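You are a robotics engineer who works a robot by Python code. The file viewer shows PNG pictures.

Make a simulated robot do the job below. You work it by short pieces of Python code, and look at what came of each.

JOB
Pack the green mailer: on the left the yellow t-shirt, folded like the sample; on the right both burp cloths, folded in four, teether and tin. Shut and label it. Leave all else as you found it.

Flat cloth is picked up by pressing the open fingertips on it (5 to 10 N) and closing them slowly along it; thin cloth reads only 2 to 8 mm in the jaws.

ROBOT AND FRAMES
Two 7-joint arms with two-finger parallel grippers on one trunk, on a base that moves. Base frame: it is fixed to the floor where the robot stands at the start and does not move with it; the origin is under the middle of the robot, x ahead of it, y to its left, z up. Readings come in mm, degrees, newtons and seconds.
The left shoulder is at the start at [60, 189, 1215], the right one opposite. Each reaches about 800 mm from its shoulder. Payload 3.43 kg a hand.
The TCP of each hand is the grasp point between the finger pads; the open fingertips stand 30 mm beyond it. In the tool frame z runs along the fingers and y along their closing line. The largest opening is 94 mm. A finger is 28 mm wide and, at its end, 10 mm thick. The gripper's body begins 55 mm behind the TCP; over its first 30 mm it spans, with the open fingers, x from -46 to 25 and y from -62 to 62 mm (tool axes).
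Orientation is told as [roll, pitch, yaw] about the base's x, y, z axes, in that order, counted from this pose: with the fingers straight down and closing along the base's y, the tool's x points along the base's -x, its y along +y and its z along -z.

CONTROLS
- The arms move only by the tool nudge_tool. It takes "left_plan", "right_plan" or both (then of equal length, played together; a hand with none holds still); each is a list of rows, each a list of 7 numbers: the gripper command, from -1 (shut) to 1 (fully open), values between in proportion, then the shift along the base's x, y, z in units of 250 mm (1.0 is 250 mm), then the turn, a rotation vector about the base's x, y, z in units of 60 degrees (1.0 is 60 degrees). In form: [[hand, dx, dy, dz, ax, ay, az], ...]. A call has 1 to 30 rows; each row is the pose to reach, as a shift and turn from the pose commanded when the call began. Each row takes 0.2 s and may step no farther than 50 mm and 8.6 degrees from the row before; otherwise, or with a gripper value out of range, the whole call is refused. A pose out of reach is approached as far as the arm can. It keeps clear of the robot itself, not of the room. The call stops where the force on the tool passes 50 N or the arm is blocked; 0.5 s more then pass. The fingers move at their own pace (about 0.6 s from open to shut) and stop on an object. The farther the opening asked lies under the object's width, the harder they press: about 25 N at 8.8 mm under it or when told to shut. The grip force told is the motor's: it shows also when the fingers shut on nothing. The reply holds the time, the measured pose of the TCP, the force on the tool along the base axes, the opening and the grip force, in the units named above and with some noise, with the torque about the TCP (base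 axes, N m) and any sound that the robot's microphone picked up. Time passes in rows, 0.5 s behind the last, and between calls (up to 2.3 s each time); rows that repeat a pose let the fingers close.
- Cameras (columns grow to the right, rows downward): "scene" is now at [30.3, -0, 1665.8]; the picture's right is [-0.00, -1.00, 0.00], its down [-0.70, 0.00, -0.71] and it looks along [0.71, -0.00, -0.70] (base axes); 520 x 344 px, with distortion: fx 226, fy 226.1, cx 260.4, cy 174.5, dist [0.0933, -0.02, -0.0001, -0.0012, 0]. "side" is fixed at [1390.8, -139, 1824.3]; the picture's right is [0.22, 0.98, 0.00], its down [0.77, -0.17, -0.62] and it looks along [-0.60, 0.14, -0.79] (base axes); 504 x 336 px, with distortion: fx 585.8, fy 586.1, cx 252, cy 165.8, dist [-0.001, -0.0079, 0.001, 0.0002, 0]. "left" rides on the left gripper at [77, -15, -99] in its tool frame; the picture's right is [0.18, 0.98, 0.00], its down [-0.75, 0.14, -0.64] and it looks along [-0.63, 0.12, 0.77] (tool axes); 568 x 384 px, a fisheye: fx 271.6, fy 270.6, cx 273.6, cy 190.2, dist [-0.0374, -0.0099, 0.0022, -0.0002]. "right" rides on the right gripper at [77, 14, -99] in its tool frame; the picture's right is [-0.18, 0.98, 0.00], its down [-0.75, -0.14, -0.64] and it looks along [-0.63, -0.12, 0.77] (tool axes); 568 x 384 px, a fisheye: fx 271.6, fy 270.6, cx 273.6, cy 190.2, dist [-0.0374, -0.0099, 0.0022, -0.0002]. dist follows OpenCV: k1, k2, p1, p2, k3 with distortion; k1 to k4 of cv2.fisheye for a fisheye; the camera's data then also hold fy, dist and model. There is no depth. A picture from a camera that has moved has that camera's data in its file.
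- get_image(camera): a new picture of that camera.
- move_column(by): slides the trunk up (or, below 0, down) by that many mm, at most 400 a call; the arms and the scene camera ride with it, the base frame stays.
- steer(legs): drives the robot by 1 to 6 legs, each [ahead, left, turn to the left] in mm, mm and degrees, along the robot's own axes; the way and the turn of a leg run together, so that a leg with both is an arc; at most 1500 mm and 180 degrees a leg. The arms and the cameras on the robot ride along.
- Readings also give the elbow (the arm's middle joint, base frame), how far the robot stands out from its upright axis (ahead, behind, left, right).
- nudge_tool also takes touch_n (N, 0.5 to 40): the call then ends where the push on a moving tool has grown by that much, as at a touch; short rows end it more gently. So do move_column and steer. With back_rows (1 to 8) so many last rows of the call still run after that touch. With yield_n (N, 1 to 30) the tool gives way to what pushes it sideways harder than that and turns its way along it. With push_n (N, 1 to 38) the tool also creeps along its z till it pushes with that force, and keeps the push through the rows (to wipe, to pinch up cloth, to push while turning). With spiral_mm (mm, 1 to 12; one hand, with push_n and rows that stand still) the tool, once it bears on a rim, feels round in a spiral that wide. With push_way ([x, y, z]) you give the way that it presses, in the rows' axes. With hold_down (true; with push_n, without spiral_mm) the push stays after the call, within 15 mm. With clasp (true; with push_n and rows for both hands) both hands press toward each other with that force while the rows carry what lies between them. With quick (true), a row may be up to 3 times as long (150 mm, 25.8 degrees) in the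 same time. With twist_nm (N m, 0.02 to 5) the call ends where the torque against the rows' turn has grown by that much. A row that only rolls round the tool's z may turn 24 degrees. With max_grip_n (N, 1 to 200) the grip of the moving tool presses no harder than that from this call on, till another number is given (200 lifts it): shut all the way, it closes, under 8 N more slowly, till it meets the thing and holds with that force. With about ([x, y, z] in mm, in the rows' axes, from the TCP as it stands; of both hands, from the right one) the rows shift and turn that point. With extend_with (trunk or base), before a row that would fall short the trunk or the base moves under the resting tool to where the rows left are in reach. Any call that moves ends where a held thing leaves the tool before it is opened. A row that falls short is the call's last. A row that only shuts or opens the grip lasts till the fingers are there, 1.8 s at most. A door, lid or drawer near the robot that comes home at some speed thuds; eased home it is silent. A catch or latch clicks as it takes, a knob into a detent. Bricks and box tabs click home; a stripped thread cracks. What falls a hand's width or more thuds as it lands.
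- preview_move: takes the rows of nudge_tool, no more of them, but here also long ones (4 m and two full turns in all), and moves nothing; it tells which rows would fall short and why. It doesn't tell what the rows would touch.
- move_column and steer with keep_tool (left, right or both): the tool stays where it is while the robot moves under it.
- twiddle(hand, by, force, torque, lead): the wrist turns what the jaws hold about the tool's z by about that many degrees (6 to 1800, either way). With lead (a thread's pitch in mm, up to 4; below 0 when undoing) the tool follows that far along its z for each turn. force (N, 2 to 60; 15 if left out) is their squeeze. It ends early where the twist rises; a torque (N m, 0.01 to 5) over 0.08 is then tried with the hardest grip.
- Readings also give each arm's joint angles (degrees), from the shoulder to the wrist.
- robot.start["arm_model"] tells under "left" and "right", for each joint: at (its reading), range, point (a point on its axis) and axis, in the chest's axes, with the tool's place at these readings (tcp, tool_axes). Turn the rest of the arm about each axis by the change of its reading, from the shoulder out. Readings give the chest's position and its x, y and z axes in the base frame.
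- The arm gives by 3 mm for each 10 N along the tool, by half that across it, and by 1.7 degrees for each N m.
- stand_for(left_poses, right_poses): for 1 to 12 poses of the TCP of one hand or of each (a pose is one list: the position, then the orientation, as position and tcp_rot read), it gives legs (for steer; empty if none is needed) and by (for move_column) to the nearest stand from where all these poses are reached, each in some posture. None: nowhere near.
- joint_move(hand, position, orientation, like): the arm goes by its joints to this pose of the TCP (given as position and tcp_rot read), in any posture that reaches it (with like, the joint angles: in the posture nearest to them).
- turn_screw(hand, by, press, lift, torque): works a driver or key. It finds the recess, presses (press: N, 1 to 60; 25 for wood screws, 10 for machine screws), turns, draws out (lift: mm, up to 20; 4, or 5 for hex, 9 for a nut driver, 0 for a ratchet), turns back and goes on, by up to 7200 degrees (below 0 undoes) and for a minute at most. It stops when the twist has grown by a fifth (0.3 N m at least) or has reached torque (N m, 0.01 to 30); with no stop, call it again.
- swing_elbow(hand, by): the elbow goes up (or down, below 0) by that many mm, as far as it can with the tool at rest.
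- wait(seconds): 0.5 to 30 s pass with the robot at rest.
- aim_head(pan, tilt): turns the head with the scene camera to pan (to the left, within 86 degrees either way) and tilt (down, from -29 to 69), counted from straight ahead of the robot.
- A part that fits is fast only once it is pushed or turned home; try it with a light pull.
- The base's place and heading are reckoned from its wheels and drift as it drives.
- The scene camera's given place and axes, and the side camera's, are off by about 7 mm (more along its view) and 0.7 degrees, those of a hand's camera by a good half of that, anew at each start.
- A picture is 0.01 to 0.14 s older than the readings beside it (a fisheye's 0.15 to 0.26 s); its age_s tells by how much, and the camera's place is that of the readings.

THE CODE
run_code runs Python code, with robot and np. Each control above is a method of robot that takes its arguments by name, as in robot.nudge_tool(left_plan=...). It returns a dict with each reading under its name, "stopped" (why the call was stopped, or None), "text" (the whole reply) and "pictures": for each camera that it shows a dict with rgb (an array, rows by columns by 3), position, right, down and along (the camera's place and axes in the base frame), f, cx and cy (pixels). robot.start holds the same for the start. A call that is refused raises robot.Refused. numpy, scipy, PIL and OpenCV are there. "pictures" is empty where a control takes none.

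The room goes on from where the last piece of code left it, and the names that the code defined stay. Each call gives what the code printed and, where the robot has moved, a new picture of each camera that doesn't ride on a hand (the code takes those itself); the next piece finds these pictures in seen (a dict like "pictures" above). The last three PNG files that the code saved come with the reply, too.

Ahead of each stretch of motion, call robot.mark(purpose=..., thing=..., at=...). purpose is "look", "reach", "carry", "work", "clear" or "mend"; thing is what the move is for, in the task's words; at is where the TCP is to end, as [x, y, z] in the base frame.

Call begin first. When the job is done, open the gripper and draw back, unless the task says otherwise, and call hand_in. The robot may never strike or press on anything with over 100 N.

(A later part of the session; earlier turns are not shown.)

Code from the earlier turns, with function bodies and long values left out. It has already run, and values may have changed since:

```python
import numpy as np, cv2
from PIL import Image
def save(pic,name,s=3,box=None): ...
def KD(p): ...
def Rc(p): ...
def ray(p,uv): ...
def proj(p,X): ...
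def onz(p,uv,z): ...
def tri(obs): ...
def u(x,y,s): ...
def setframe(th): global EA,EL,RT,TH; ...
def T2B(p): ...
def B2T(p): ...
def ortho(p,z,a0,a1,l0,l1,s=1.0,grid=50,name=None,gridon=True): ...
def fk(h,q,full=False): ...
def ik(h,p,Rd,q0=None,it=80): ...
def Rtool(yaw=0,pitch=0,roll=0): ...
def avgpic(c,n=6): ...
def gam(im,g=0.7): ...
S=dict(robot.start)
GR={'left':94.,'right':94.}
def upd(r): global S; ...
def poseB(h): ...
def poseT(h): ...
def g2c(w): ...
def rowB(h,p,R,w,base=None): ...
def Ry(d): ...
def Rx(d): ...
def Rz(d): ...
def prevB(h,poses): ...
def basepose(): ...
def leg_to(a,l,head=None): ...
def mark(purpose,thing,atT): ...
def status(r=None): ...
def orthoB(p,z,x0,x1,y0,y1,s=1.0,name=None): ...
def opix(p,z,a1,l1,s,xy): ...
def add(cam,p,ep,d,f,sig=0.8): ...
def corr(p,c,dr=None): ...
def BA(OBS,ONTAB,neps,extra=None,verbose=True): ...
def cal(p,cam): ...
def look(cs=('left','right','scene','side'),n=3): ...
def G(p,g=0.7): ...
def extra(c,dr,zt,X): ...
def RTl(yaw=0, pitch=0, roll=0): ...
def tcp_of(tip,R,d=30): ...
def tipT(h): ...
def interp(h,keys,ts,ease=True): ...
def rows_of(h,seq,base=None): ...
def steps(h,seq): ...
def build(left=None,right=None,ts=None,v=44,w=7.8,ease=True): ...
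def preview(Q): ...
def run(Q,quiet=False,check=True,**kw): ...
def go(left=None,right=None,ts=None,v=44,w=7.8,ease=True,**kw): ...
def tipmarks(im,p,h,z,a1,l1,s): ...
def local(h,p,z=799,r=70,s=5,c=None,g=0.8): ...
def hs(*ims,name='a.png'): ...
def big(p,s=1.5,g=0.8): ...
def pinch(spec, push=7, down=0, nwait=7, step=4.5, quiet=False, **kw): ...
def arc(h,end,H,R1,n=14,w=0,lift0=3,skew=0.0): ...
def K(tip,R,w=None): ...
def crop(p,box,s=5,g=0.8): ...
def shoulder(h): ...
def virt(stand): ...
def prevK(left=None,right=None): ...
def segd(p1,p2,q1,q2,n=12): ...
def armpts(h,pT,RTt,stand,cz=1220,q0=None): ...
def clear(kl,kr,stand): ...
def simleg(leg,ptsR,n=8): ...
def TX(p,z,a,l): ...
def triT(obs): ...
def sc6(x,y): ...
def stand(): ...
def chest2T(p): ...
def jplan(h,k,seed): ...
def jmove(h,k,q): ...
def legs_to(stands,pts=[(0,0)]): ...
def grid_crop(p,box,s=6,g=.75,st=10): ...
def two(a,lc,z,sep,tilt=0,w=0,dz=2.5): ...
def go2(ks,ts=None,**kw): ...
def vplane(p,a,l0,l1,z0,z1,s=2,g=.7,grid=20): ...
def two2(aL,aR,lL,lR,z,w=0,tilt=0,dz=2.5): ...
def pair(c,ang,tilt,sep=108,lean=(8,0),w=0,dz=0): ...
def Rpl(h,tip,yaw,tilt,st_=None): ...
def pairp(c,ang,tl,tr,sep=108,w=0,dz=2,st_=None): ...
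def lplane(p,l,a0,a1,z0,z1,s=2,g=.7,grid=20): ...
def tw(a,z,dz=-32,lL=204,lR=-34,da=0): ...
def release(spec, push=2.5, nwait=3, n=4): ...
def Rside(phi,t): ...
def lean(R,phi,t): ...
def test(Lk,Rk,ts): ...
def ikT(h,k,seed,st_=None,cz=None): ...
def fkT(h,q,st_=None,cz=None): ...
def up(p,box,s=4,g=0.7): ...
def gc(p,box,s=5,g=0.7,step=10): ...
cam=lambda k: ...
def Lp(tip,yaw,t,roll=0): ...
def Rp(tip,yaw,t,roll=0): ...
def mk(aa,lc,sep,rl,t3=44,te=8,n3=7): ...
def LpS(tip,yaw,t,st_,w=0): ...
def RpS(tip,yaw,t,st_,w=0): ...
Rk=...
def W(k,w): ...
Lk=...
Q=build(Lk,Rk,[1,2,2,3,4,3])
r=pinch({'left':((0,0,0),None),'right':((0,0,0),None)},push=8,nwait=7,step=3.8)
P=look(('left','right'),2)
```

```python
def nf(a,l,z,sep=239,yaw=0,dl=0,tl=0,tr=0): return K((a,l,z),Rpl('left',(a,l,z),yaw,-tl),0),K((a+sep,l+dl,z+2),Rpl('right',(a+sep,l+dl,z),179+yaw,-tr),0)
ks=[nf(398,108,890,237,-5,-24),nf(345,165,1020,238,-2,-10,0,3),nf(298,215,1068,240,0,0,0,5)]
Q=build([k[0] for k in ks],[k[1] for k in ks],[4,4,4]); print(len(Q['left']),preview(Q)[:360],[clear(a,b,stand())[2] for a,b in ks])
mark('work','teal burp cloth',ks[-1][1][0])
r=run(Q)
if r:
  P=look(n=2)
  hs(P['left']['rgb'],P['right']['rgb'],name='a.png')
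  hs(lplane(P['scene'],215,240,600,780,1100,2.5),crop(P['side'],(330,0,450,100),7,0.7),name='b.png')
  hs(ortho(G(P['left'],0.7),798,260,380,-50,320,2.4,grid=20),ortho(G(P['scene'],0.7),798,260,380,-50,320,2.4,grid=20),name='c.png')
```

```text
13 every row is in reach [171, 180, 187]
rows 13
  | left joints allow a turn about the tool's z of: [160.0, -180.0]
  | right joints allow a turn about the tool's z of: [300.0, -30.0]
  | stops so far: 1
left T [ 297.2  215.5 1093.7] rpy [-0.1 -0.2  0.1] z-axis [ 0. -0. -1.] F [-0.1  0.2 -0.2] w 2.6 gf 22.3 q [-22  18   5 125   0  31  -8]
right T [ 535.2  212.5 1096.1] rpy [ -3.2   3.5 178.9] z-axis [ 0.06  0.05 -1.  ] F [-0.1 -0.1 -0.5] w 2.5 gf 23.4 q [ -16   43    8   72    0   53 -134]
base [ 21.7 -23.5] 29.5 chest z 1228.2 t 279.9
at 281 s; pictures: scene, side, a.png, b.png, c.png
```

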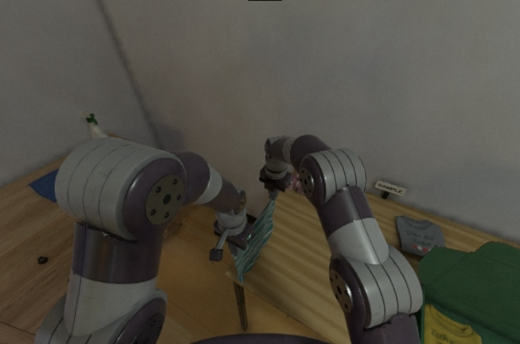

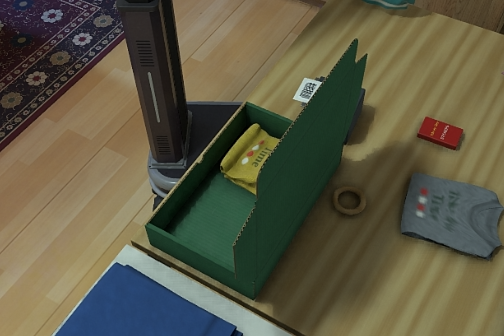

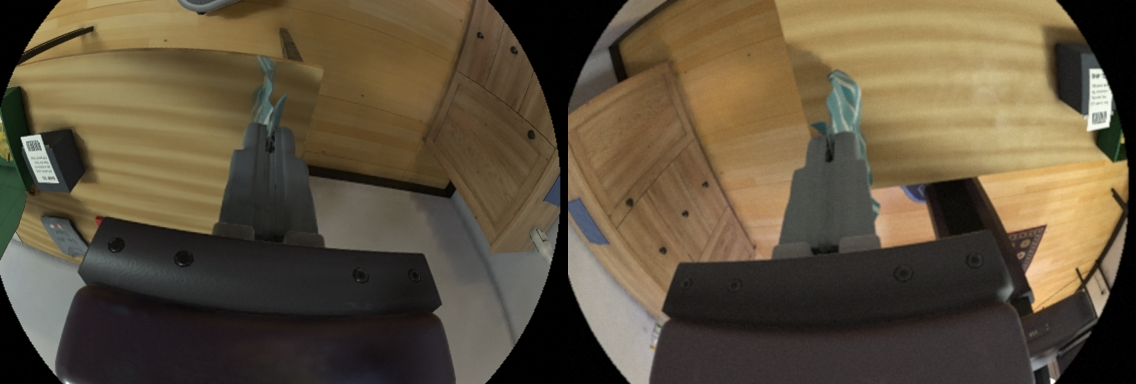

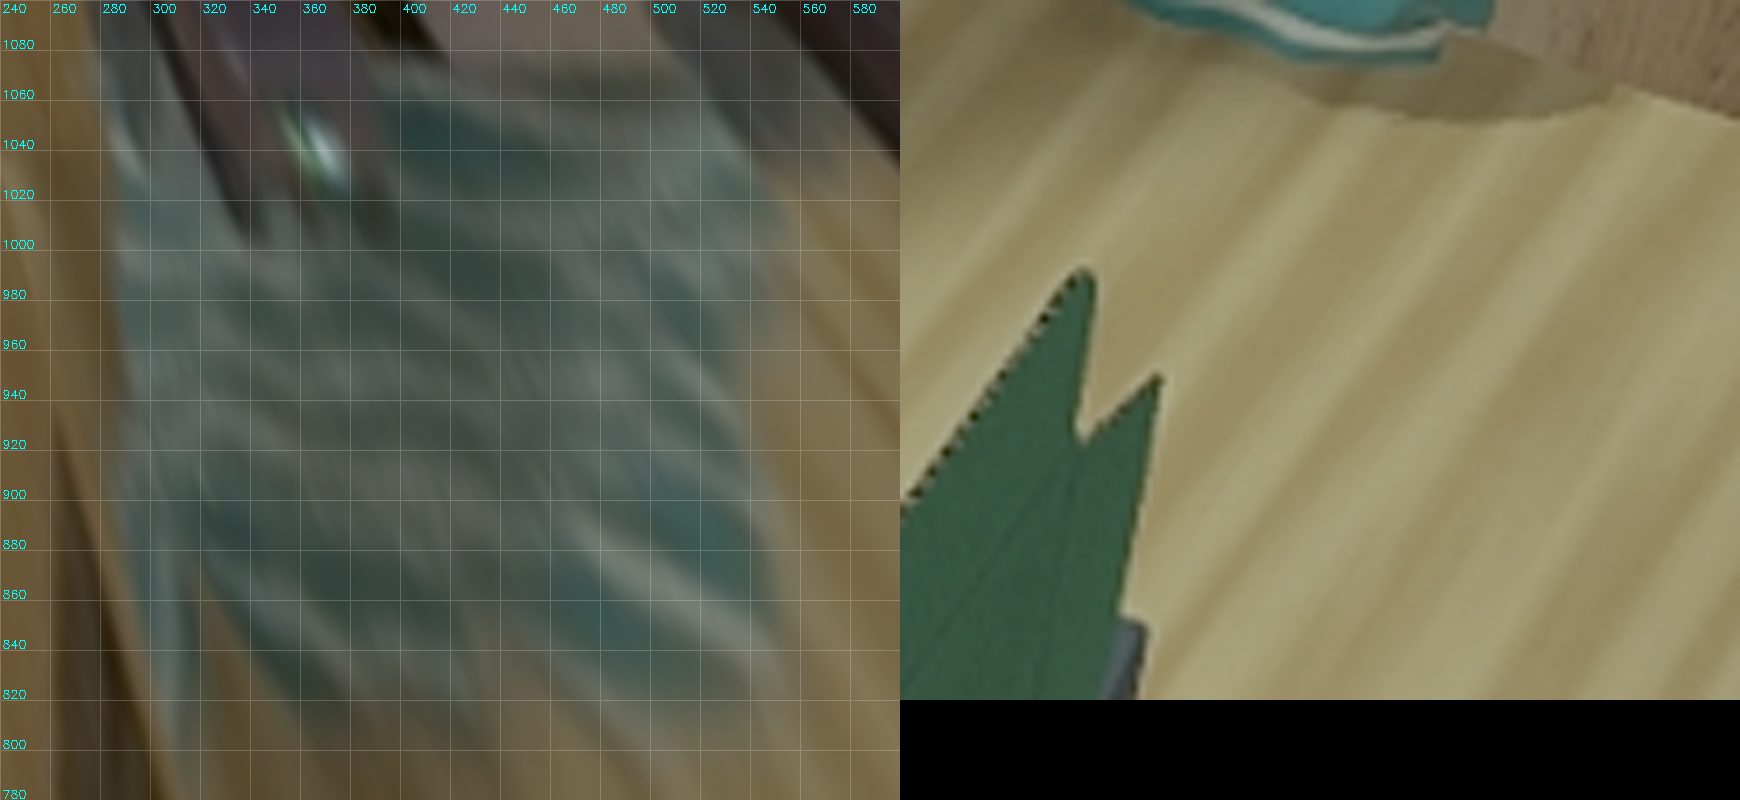

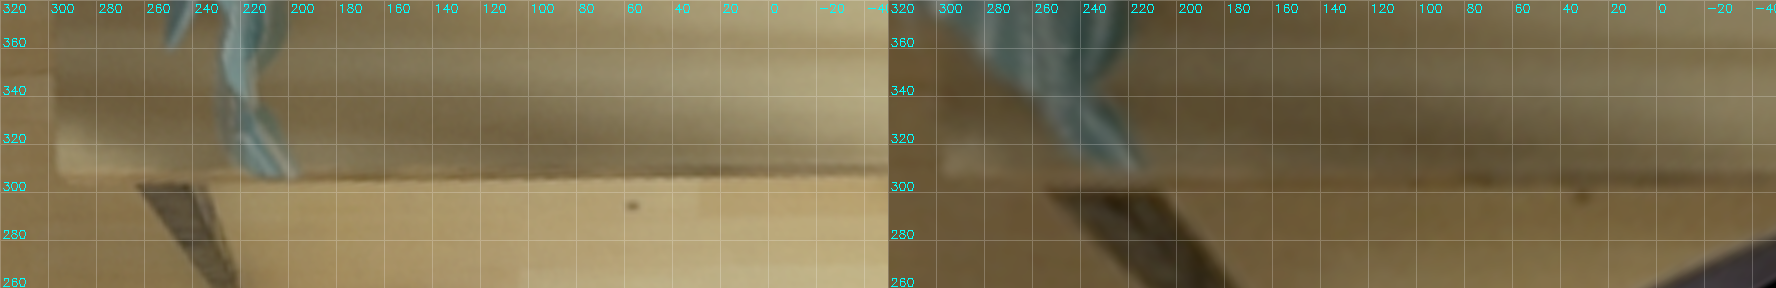

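```python
P=look(n=4)
hs(gc(P['left'],(235,45,315,145),8),gc(P['right'],(225,55,325,235),4.5),gc(P['scene'],(220,180,295,295),7,0.6),name='a.png')
Image.fromarray(gc(P['side'],(350,0,430,30),12)).save('b.png')
```

```text
at 281 s; pictures: a.png, b.png
```

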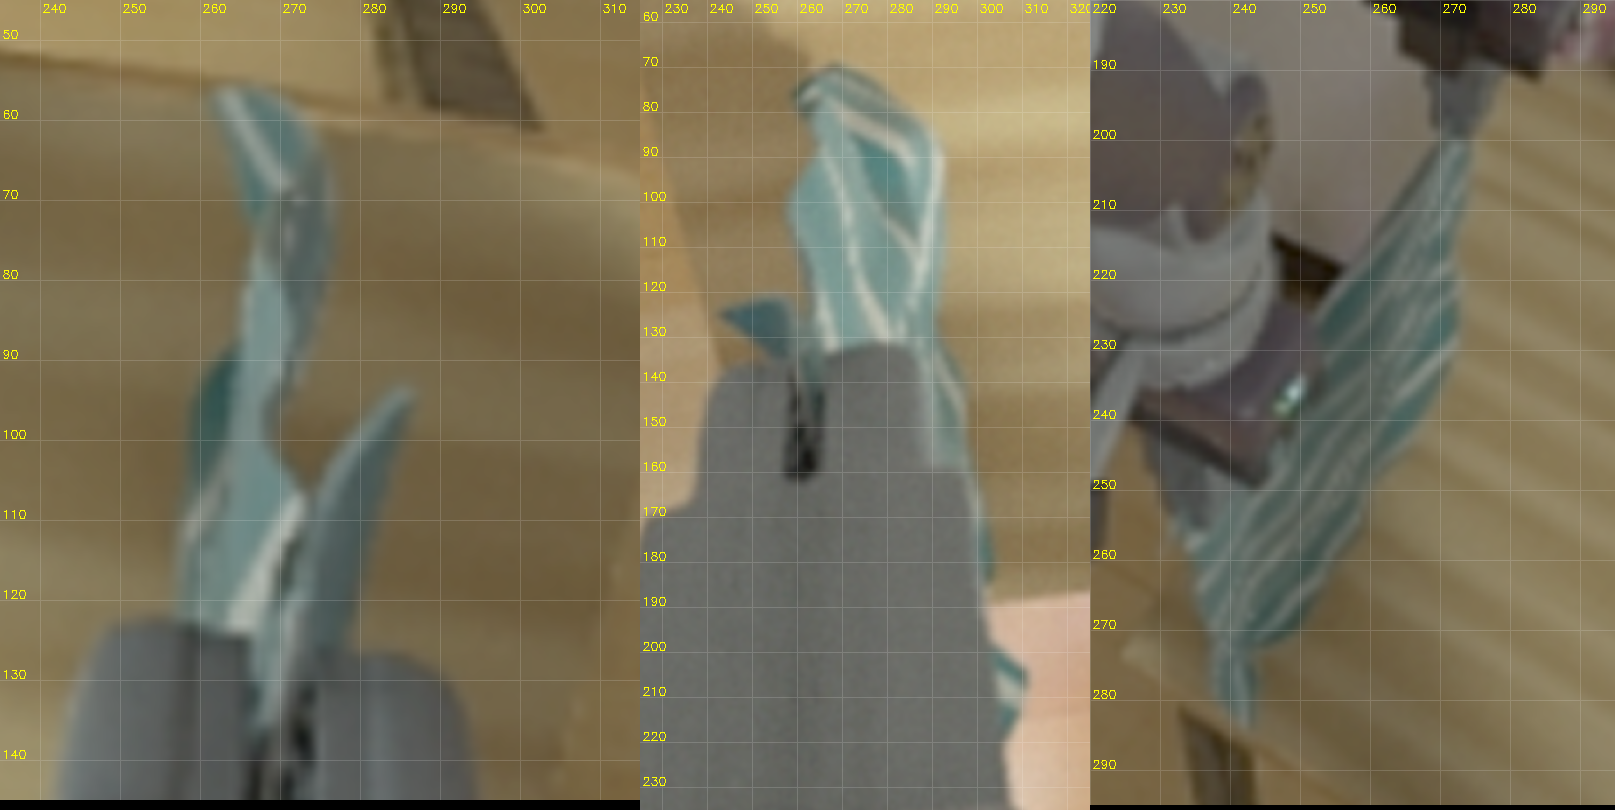

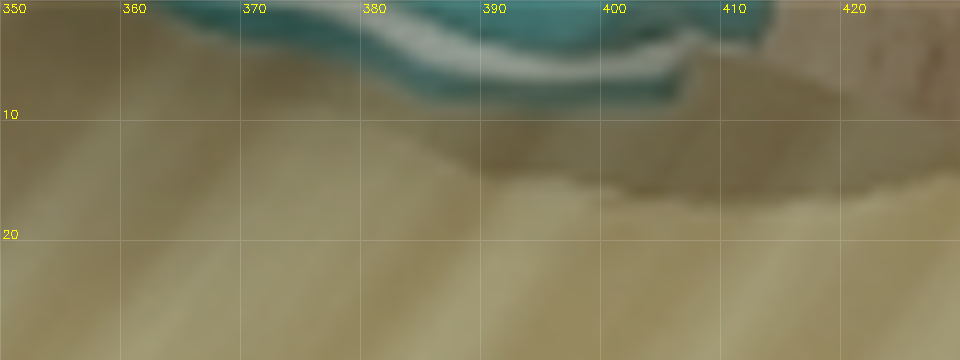

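```python
print(triT([(P['left'],(262,56)),(P['scene'],(243,283.5))]))
ks=[nf(289,208,1036,241,tr=4),nf(289,168,1021,241,tr=2),nf(289,116,962,241),nf(289,64,903,241)]
Q=build([k[0] for k in ks],[k[1] for k in ks],[3,3,4,5]); print(len(Q['left']),preview(Q)[:360],[clear(a,b,stand())[2] for a,b in ks])
mark('work','teal burp cloth',ks[-1][1][0])
r=run(Q)
if r:
  P=look(n=2)
  hs(P['left']['rgb'],P['right']['rgb'],name='a.png')
  hs(ortho(G(P['scene'],0.7),799,240,600,20,260,2.5,grid=20),ortho(G(P['left'],0.7),799,240,600,20,260,2.5,grid=20),ortho(G(P['right'],0.7),799,240,600,20,260,2.5,grid=20),name='b.png')
```

```text
(array([297.4, 204. , 842.7]), array([1.1, 1.1]))
15 every row is in reach [192, 194, 188, 165]
rows 15
  | left joints allow a turn about the tool's z of: [190.0, -150.0]
  | right joints allow a turn about the tool's z of: [320.0, -20.0]
  | stops so far: 1
left T [289.1  63.4 933.5] rpy [0.2 0.1 0. ] z-axis [-0.  0. -1.] F [0.  0.3 0. ] w 2.6 gf 21.9 q [-49  41  17 115  -2   7  21]
right T [530.   63.7 935. ] rpy [ -0.2  -0.2 178.9] z-axis [-0.  0. -1.] F [-0.4 -0.1  0.1] w 2.5 gf 24.2 q [  -2   45   23   86    0   26 -148]
base [ 21.7 -23.5] 29.5 chest z 1228.1 t 284.9
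at 285 s; pictures: scene, side, a.png, b.png
```

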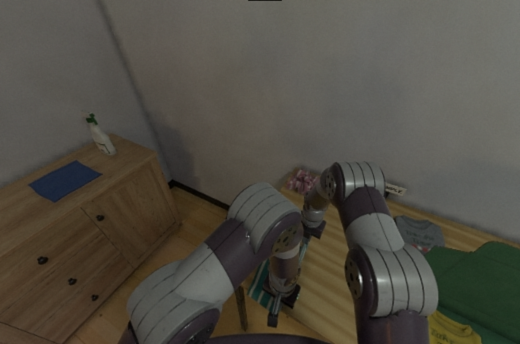

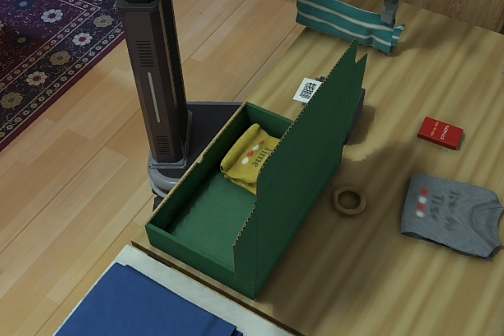

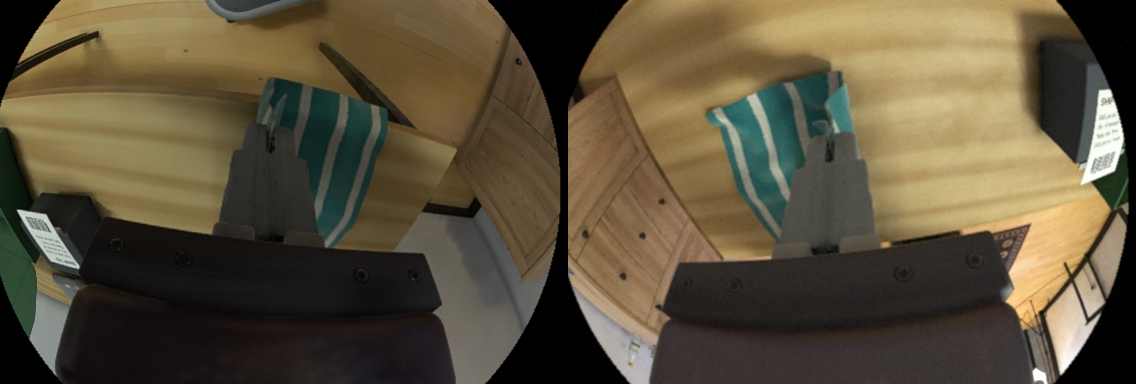

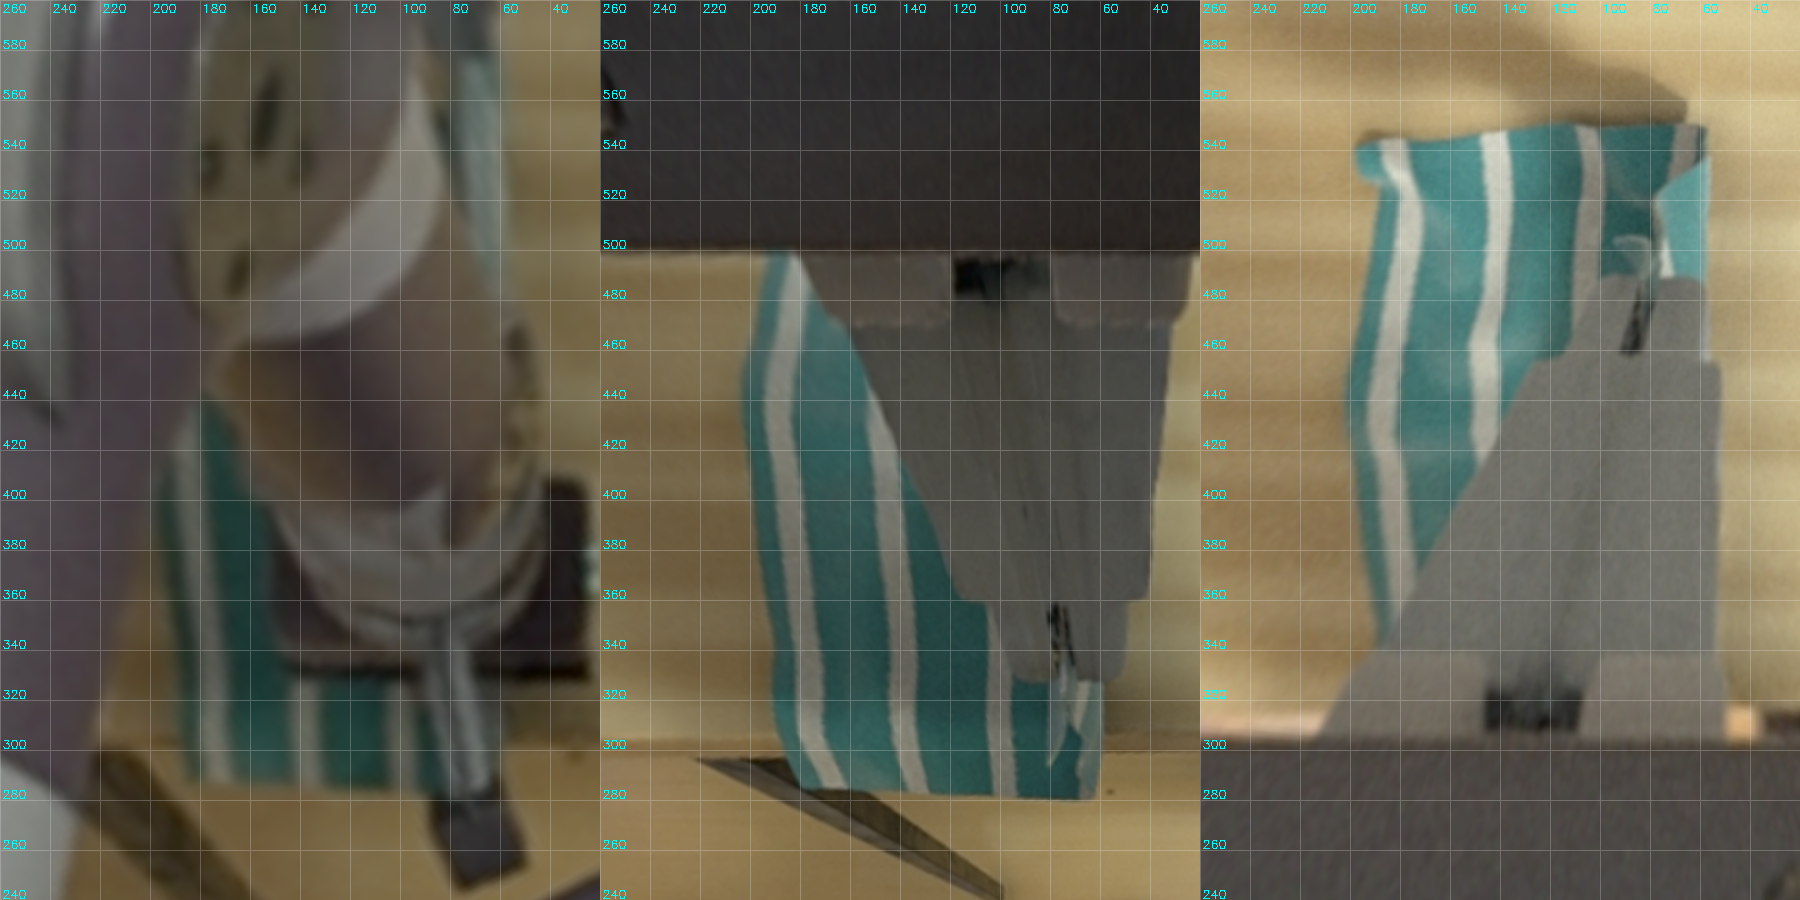

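```python
print([B2T(onz(P['side'],uv,0)).round(0) for uv in [(0,165),(80,85),(165,3)]])
def nf2(aL,lL,aR,lR,z,w=0,dz=0): return K((aL,lL,z),RTl(0),w),K((aR,lR,z+dz),RTl(179),w)
ks=[nf2(292,105,533,108,864),nf2(295,138,535,145,824),nf2(295,151,535,159,805,0,-2),nf2(295,151,535,159,804,0,-2),nf2(295,166,535,174,804,32,-1.5),nf2(295,176,535,184,815,34)]
Q=build([k[0] for k in ks],[k[1] for k in ks],[3,3,3,1,4,2]); print(len(Q['left']),preview(Q)[:360])
mark('work','teal burp cloth',ks[-1][1][0])
r=run(Q)
if r:
  P=look(n=2)
  hs(P['left']['rgb'],P['right']['rgb'],name='a.png')
  hs(ortho(G(P['side'],0.7),799,240,600,20,260,2.5,grid=20),ortho(G(P['left'],0.7),799,240,600,20,260,2.5,grid=20),ortho(G(P['right'],0.7),799,240,600,20,260,2.5,grid=20),name='b.png')
```

```text
[array([[-754., -401.,    0.]]), array([[-783.,  106.,    0.]]), array([[-807.,  775.,    0.]])]
16 every row is in reach
rows 16
  | left joints allow a turn about the tool's z of: [330.0, -330.0]
  | right joints allow a turn about the tool's z of: [300.0, -30.0]
  | stops so far: 1
left T [294.6 176.5 844.7] rpy [-0.2  0.1 -0. ] z-axis [-0. -0. -1.] F [-0.1  0.1 -0.1] w 32.2 gf 0.1 q [-29  48  34  98 -11  -1  10]
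right T [535.  183.9 844.9] rpy [1.000e-01 1.000e-01 1.789e+02] z-axis [ 0. -0. -1.] F [ 0.1 -0.   0.1] w 34.6 gf 0.0 q [ -13   72   14   58    0   36 -136]
base [ 21.7 -23.5] 29.5 chest z 1228.1 t 290.2
at 290 s; pictures: scene, side, a.png, b.png
```

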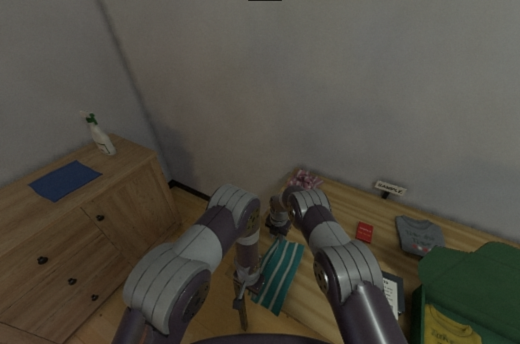

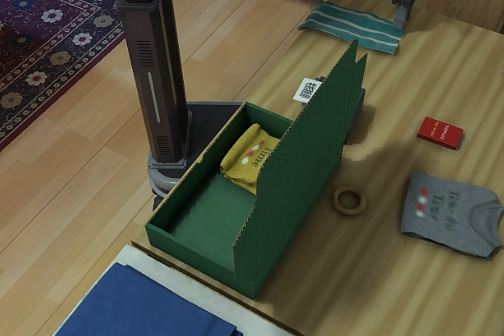

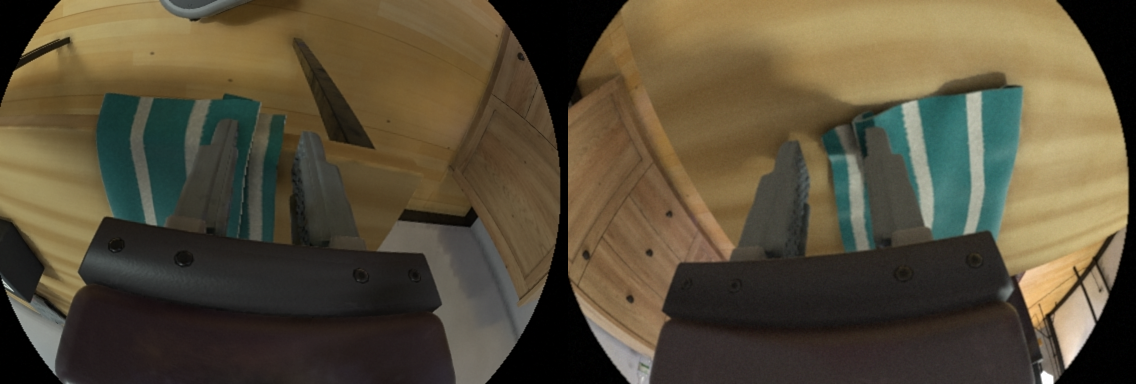

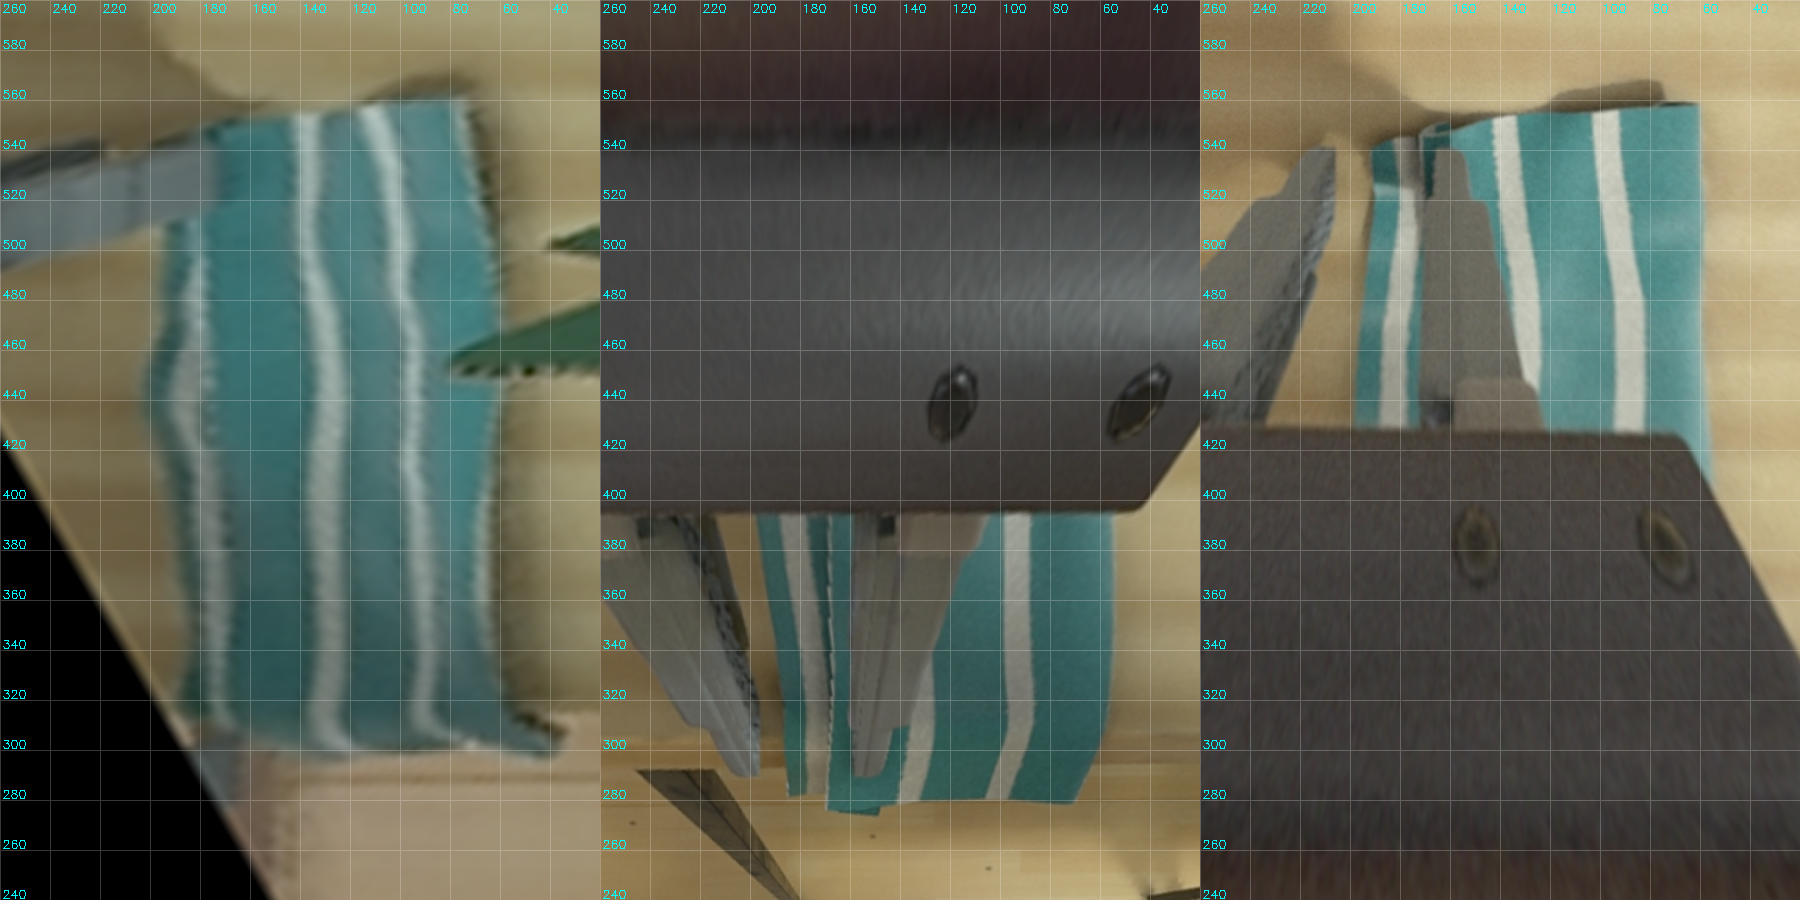

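```python
def CL(a,l,z,az=-15,t=78,w=64): return K((a,l,z),Rz(az)@RTl(-90,-t),w)
def CR(a,l,z,az=15,t=78,w=64): return K((a,l,z),Rz(az)@RTl(90,-t),w)
for S2 in [(-90,-30,25),(-110,0,20),(-110,40,12),(-130,-20,22),(-120,100,0)]:
    f=virt(S2)
    Lk=[f(K((250,190,880),Rz(-10)@RTl(-45,-25),40)),f(CL(275,170,880,t=60)),f(CL(270,172,800)),f(CL(304,163,796)),f(CL(320,163,900,t=60)),f(CL(340,163,1070,t=45))]
    Rk=[f(K((330,100,880),Rz(10)@RTl(135,-25),40)),f(CR(275,72,880,t=60)),f(CR(270,71,800)),f(CR(304,80,796)),f(CR(320,80,900,t=60)),f(CR(340,80,1070,t=45))]
    print(S2,prevK(Lk,Rk)[:500],[clear(a,b,stand())[:3] for a,b in zip(Lk,Rk)])
```

```text
(-90, -30, 25) right hand would fall short: row 10, 11, 12, 13, 14, 15, 16 (row 10: the arm would meet the robot's body; short by 12.0 mm and 11.0 degrees; another posture of the arm reaches the last pose; with extend_with the robot looks for a place from which the rows are in reach) [(0, 0, 132), (0, 0, 152), (0, 0, 162), (0, 0, 144), (0, 0, 137), (0, 0, 127)]
(-110, 0, 20) right hand would fall short: row 10, 11, 12, 13, 14, 15, 16 (row 10: joint 3, 6 at its end (1 is at the shoulder); short by 9.0 mm and 8.0 degrees; another posture of the arm reaches the last pose; with extend_with the robot looks for a place from which the rows are in reach) [(0, 0, 131), (0, 0, 152), (0, 0, 162), (0, 0, 144), (0, 0, 137), (0, 0, 127)]
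(-110, 40, 12) left hand would fall short: row 4, 5, 6, 7, 8, 9, 10, 11, 12, 13, 14, 15, 16, 17, 18, 19 (row 4: joint 3, 5 at its end (1 is at the shoulder); short by 7.0 mm and 7.0 degrees; another posture of the arm reaches the last pose; with extend_with the robot looks for a place from which the rows are in reach)
right hand would fall short: row 9, 10, 11, 12, 13, 14, 15 (row 9: joint 3, 6 at its end (1 is at the shoulder); short by 11.0 mm and 10.0 degrees; another posture of the arm reaches the last pos [(0, 0, 132), (0, 0, 152), (0, 0, 162), (0, 0, 144), (0, 0, 137), (0, 0, 127)]
(-130, -20, 22) right hand would fall short: row 10, 11, 12, 13, 14, 15, 16 (row 10: joint 3, 6 at its end (1 is at the shoulder); short by 7.0 mm and 5.0 degrees; another posture of the arm reaches the last pose; with extend_with the robot looks for a place from which the rows are in reach) [(0, 0, 132), (0, 0, 152), (0, 0, 162), (0, 0, 144), (0, 0, 137), (0, 0, 127)]
(-120, 100, 0) left hand would fall short: row 7, 8, 9, 10, 11, 12, 13, 14, 15, 16, 17, 18 (row 7: joint 3, 5 at its end (1 is at the shoulder); short by 3.0 mm and 7.0 degrees; another posture of the arm reaches the last pose; with extend_with the robot looks for a place from which the rows are in reach)
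right hand would fall short: row 9, 10, 11, 12, 13, 14, 15 (row 9: joint 3, 6 at its end (1 is at the shoulder); short by 12.0 mm and 9.0 degrees; another posture of the arm reaches the last pose; with extend [(0, 0, 132), (0, 0, 152), (0, 0, 162), (0, 0, 144), (0, 0, 137), (0, 0, 127)]
at 290 s; pictures: scene, side
```

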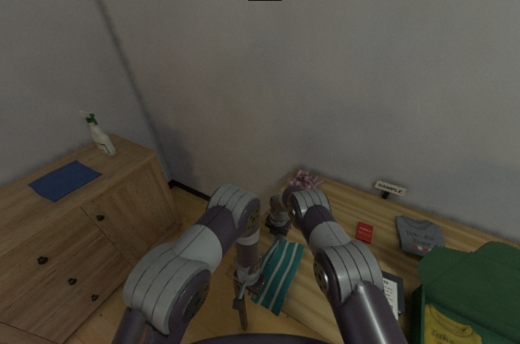

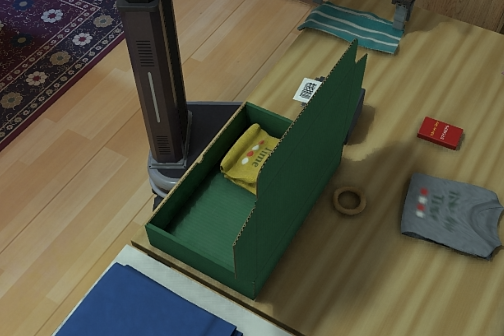

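```python
from scipy.interpolate import PchipInterpolator as PI
def armaz(h,tip,st_=None):
    st_=stand() if st_ is None else st_
    sh=np.array([st_[0],st_[1],0])+Rz(st_[2])@[58,188.8 if h=='left' else -188.8,0]; d=np.array(tip,float)-sh
    return np.degrees(np.arctan2(d[1],d[0]))
def lpath(h,keys,n,st_=None,ease=True):
    # keys: (time 0..1, tip, yaw, tilt, azimuth offset from the arm's plane, opening)
    T=[k[0] for k in keys]; Y=np.array([list(k[1])+list(k[2:]) for k in keys],float); f=PI(T,Y); s=[]
    for i in range(1,n+1):
        x=i/n; x=0.6*x+0.4*(3*x*x-2*x**3) if ease else x; y=f(x)
        s.append(K(y[:3],lean(RTl(y[3]),armaz(h,y[:3],st_)+y[5],y[4]),y[6]))
    return s
def fit(fn,n0=8,v=46,w=8.2):
    for n in range(n0,80):
        Q=fn(n)
        if all((lambda d,a:d.max()<=v and a.max()<=w)(*steps(h,s)) for h,s in Q.items()): return Q
for S2 in [(-90,-30,25),(-110,0,20),(-130,-20,22),(-120,40,15)]:
    f=virt(S2); dh=stand()[2]-S2[2]
    eL=f(CL(272,172,875,t=66)); eR=f(CR(272,71,875,t=66)); tl=eL[0]+30*eL[1][:,2]; tr=eR[0]+30*eR[1][:,2]
    oL=-15+dh-armaz('left',tl); oR=15+dh-armaz('right',tr)
    kl=[(0,tipT('left'),0,0,0,32),(0.25,(325,190,870),-25,16,0,40),(0.7,(0.3*np.array([325,190,870])+0.7*tl+[0,0,10]),-78,46,0,55),(1,tl,-105+dh,66,oL,64)]
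    kr=[(0,tipT('right'),179,0,0,34),(0.25,(505,165,875),160,16,0,40),(0.7,(0.3*np.array([505,165,875])+0.7*tr+[0,0,10]),125,46,0,55),(1,tr,105+dh,66,oR,64)]
    Q=fit(lambda n:{'left':lpath('left',kl,n),'right':lpath('right',kr,n)})
    rest=[(CL(270,172,800),CR(270,71,800)),(CL(304,163,796),CR(304,80,796)),(CL(320,163,900,t=60),CR(320,80,900,t=60)),(CL(345,163,1070,t=45),CR(345,80,1070,t=45))]
    Q2={'left':Q['left']+[f(k[0]) for k in rest],'right':Q['right']+[f(k[1]) for k in rest]}
    print(S2,round(oL),round(oR),tl.round(),tr.round(),len(Q['left']),preview(Q2)[:420],min(clear(a,b,stand())[2] for a,b in zip(Q['left'][::2],Q['right'][::2])))
```

```text
(-90, -30, 25) -16 -32 [367. 206. 875.] [375. 106. 875.] 22 right hand would fall short: row 19, 20, 21, 22, 23, 24 (row 19: the arm would meet the robot's body; short by 7.0 mm and 5.0 degrees; another posture of the arm reaches the last pose; with extend_with the robot looks for a place from which the rows are in reach) 159
(-110, 0, 20) -11 -26 [370. 209. 875.] [387. 110. 875.] 22 right hand would fall short: row 21, 22, 23 (row 21: the arm would meet the robot's body; short by 5.0 mm and 4.0 degrees; another posture of the arm reaches the last pose; with extend_with the robot looks for a place from which the rows are in reach) 159
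(-130, -20, 22) -14 -26 [395. 219. 875.] [408. 119. 875.] 22 every row is in reach 158
(-120, 40, 15) -5 -20 [368. 202. 875.] [393. 105. 875.] 23 right hand would fall short: row 23, 24 (row 23: the arm would meet the robot's body; short by 4.0 mm and 3.0 degrees; another posture of the arm reaches the last pose; with extend_with the robot looks for a place from which the rows are in reach) 157
at 290 s; pictures: scene, side
```

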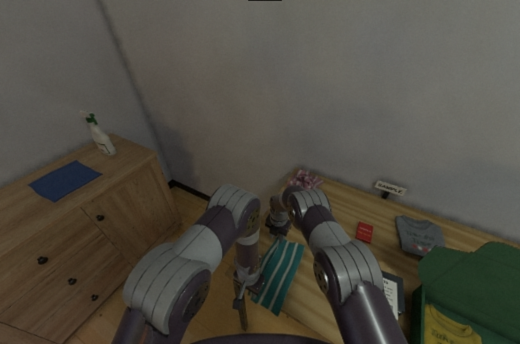

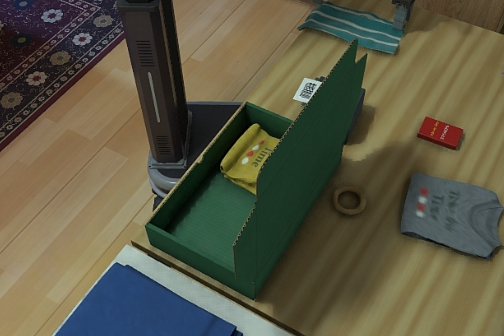

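```python
S2=(-145,-20,22)
def toclamp(S2,lL=172,lR=71,yl=0,yr=179):
    f=virt(S2); dh=stand()[2]-S2[2]
    eL=f(CL(272,lL,875,t=66)); eR=f(CR(272,lR,875,t=66)); tl=eL[0]+30*eL[1][:,2]; tr=eR[0]+30*eR[1][:,2]
    oL=-15+dh-armaz('left',tl); oR=15+dh-armaz('right',tr)
    mL=tipT('left')+[28,14,55]; mR=tipT('right')+[-28,-18,60]
    kl=[(0,tipT('left'),yl,0,0,GR['left']),(0.25,mL,yl-25,16,0,40),(0.7,0.3*mL+0.7*tl+[0,0,10],-78,46,0,55),(1,tl,-105+dh,66,oL,64)]
    kr=[(0,tipT('right'),yr,0,0,GR['right']),(0.25,mR,yr-19,16,0,40),(0.7,0.3*mR+0.7*tr+[0,0,10],125,46,0,55),(1,tr,105+dh,66,oR,64)]
    return fit(lambda n:{'left':lpath('left',kl,n),'right':lpath('right',kr,n)})
Q=toclamp(S2)
mark('reach','teal burp cloth',(243,63,887))
r=run(Q)
if r and S['left_joint angles'][5]<-20 and S['right_joint angles'][5]<-20:
    legs,tr=legs_to([S2]); print(np.round(legs,1))
    r=upd(robot.steer(legs=legs)); status(r)
    P=look(n=2)
    hs(P['left']['rgb'],P['right']['rgb'],name='a.png')
    hs(*[ortho(G(P[c],0.7),799,240,600,20,260,2.5,grid=20) for c in ('scene','left','right')],name='b.png')
```

```text
NOT RUN: left hand would fall short: row 8 (row 8: joint 3 at its end (1 is at the shoulder); short by 5.0 mm and 7.0 degrees; another posture of the arm reaches the last pose; with extend_with the robot looks for a place from which the rows are in reach)
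at 290 s; pictures: scene, side
```

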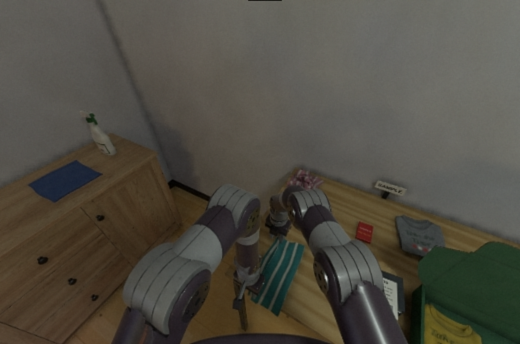

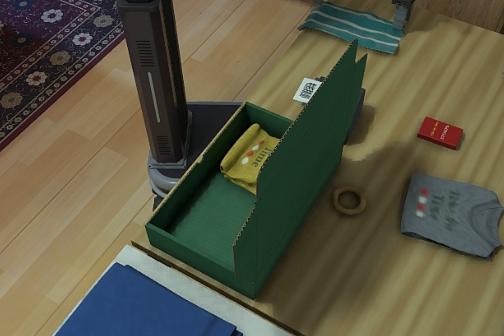

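```python
def toclamp(S2,lL=172,lR=71,yl=0,yr=179,tL=22,dyL=10,tR=16,dyR=19):
    f=virt(S2); dh=stand()[2]-S2[2]
    eL=f(CL(272,lL,875,t=66)); eR=f(CR(272,lR,875,t=66)); tl=eL[0]+30*eL[1][:,2]; tr=eR[0]+30*eR[1][:,2]
    oL=-15+dh-armaz('left',tl); oR=15+dh-armaz('right',tr)
    mL=tipT('left')+[22,14,40]; mR=tipT('right')+[-28,-18,60]
    kl=[(0,tipT('left'),yl,0,0,GR['left']),(0.25,mL,yl-dyL,tL,0,40),(0.7,0.3*mL+0.7*tl+[0,0,10],-72,50,0,55),(1,tl,-105+dh,66,oL,64)]
    kr=[(0,tipT('right'),yr,0,0,GR['right']),(0.25,mR,yr-dyR,tR,0,40),(0.7,0.3*mR+0.7*tr+[0,0,10],125,46,0,55),(1,tr,105+dh,66,oR,64)]
    return fit(lambda n:{'left':lpath('left',kl,n),'right':lpath('right',kr,n)})
for tL,dyL in [(24,12),(28,12),(20,15),(30,5)]:
    Q=toclamp(S2,tL=tL,dyL=dyL); t=preview(Q); print(tL,dyL,len(Q['left']),t[:150])
    if 'fall short' not in t: break
r=run(Q)
if r and S['left_joint angles'][5]<-20 and S['right_joint angles'][5]<-20:
    legs,tr=legs_to([S2]); print(np.round(legs,1))
    r=upd(robot.steer(legs=legs)); status(r)
    P=look(n=2)
    hs(P['left']['rgb'],P['right']['rgb'],name='a.png')
    hs(*[ortho(G(P[c],0.7),799,240,600,20,260,2.5,grid=20) for c in ('scene','left','right')],name='b.png')
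```

```text
24 12 25 every row is in reach
rows 25
  | left joints allow a turn about the tool's z of: [80.0, -270.0]
  | right joints allow a turn about the tool's z of: [250.0, -100.0]
  | stops so far: 1
left T [383.2 223.8 887.3] rpy [ 66.    0.2 -97.6] z-axis [ 0.91 -0.12 -0.41] F [ 0.6 -2.5  0.9] w 64.4 gf 0.2 q [-11  47  66  79 -25 -76 -96]
right T [397.2 111.2 887.1] rpy [-6.590e+01  1.000e-01  1.126e+02] z-axis [ 0.84  0.35 -0.41] F [-0.9  2.1 -2.3] w 62.7 gf 0.1 q [-44  51  61  87  47 -79 -75]
base [ 21.7 -23.5] 29.5 chest z 1228.3 t 296.5
[[-148.8   75.6   -7.5]]
  | stops so far: 1
left T [245.5 177.1 887.8] rpy [  66.1    0.2 -105.3] z-axis [ 0.88 -0.24 -0.41] F [ 0.4 -2.4  0.9] w 64.4 gf 0.1 q [-10  47  66  79 -25 -76 -96]
right T [244.6  62.5 888.2] rpy [-6.60e+01  1.00e-01  1.05e+02] z-axis [ 0.88  0.24 -0.41] F [-0.9  2.2 -2.6] w 62.7 gf 0.1 q [-44  50  61  87  47 -79 -75]
base [-142.4  -17.7] 22.1 chest z 1228.2 t 298.4
at 298 s; pictures: scene, side, a.png, b.png
```

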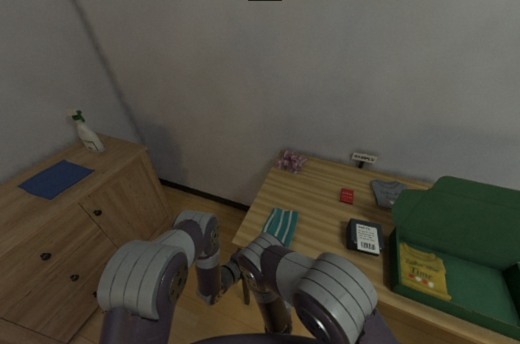

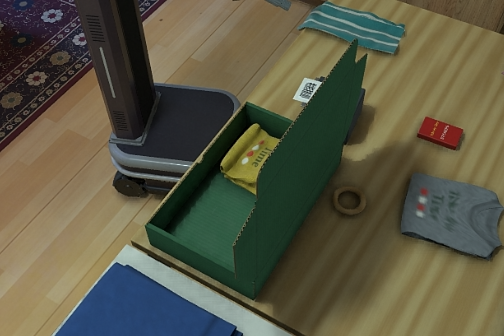

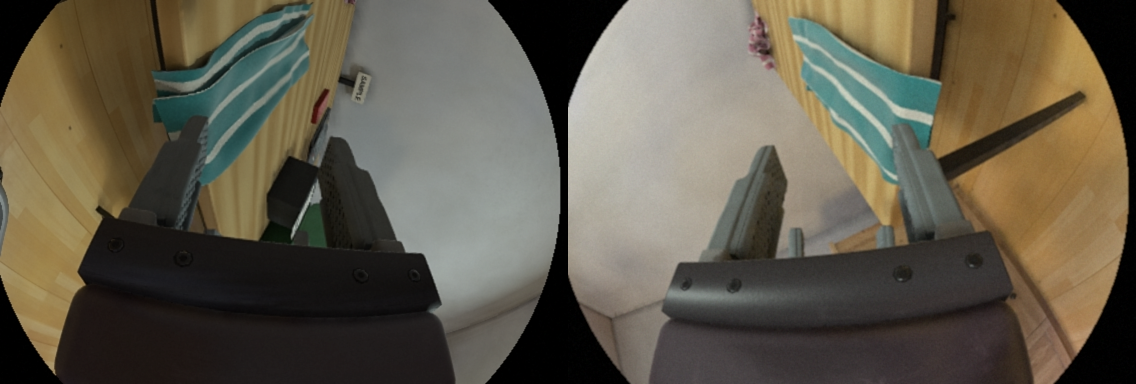

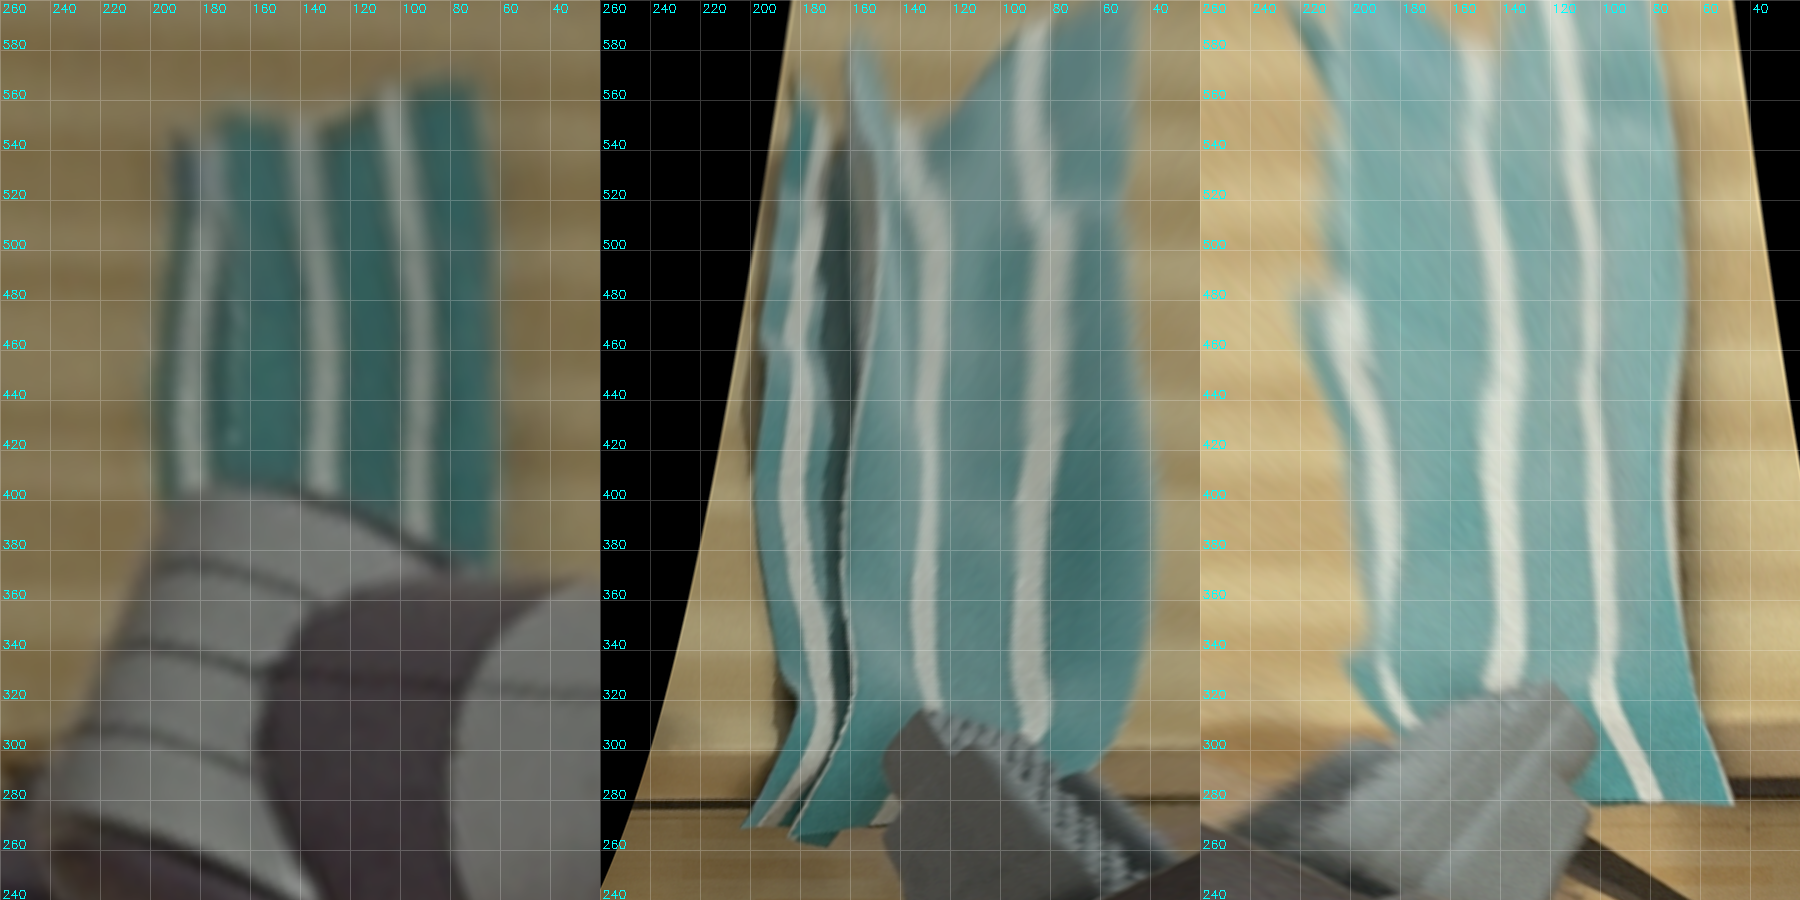

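```python
mark('reach','teal burp cloth',(250,66,800))
ks=[(CL(266,172,835,t=72),CR(266,72,835,t=72)),(CL(274,170,793,t=78),CR(274,75,795,t=78))]
r=go2(ks,[3,3])
P=look(('left','right','side'),n=3)
def rot(im,k): return np.ascontiguousarray(np.rot90(im,k))
def fm(p,h,box,s,tipp=None):
    return gc(p,box,s,0.7,20)
hs(rot(gc(P['left'],(160,20,380,240),4,0.7,20),1),rot(gc(P['right'],(160,20,380,240),4,0.7,20),-1),name='a.png')
hs(lplane(P['left'],168,230,350,740,860,6),lplane(P['right'],68,230,350,740,860,6),name='b.png')
```

```text
rows 6
  | left joints allow a turn about the tool's z of: [80.0, -270.0]
  | right joints allow a turn about the tool's z of: [0.0, -100.0]
  | stops so far: 1
left T [246.6 177.4 798.3] rpy [ 7.810e+01 -1.000e-01 -1.051e+02] z-axis [ 0.94 -0.26 -0.21] F [ 0.  -3.4  1. ] w 64.4 gf 0.3 q [ -9  78  62  51 -28 -87 -95]
right T [246.3  67.  800.8] rpy [-77.9  -0.2 105. ] z-axis [ 0.94  0.25 -0.21] F [-0.8  2.8 -2.5] w 62.7 gf 0.0 q [-48  82  52  64  53 -89 -75]
base [-142.4  -17.7] 22.1 chest z 1224.4 t 300.0
at 300 s; pictures: scene, side, a.png, b.png
```

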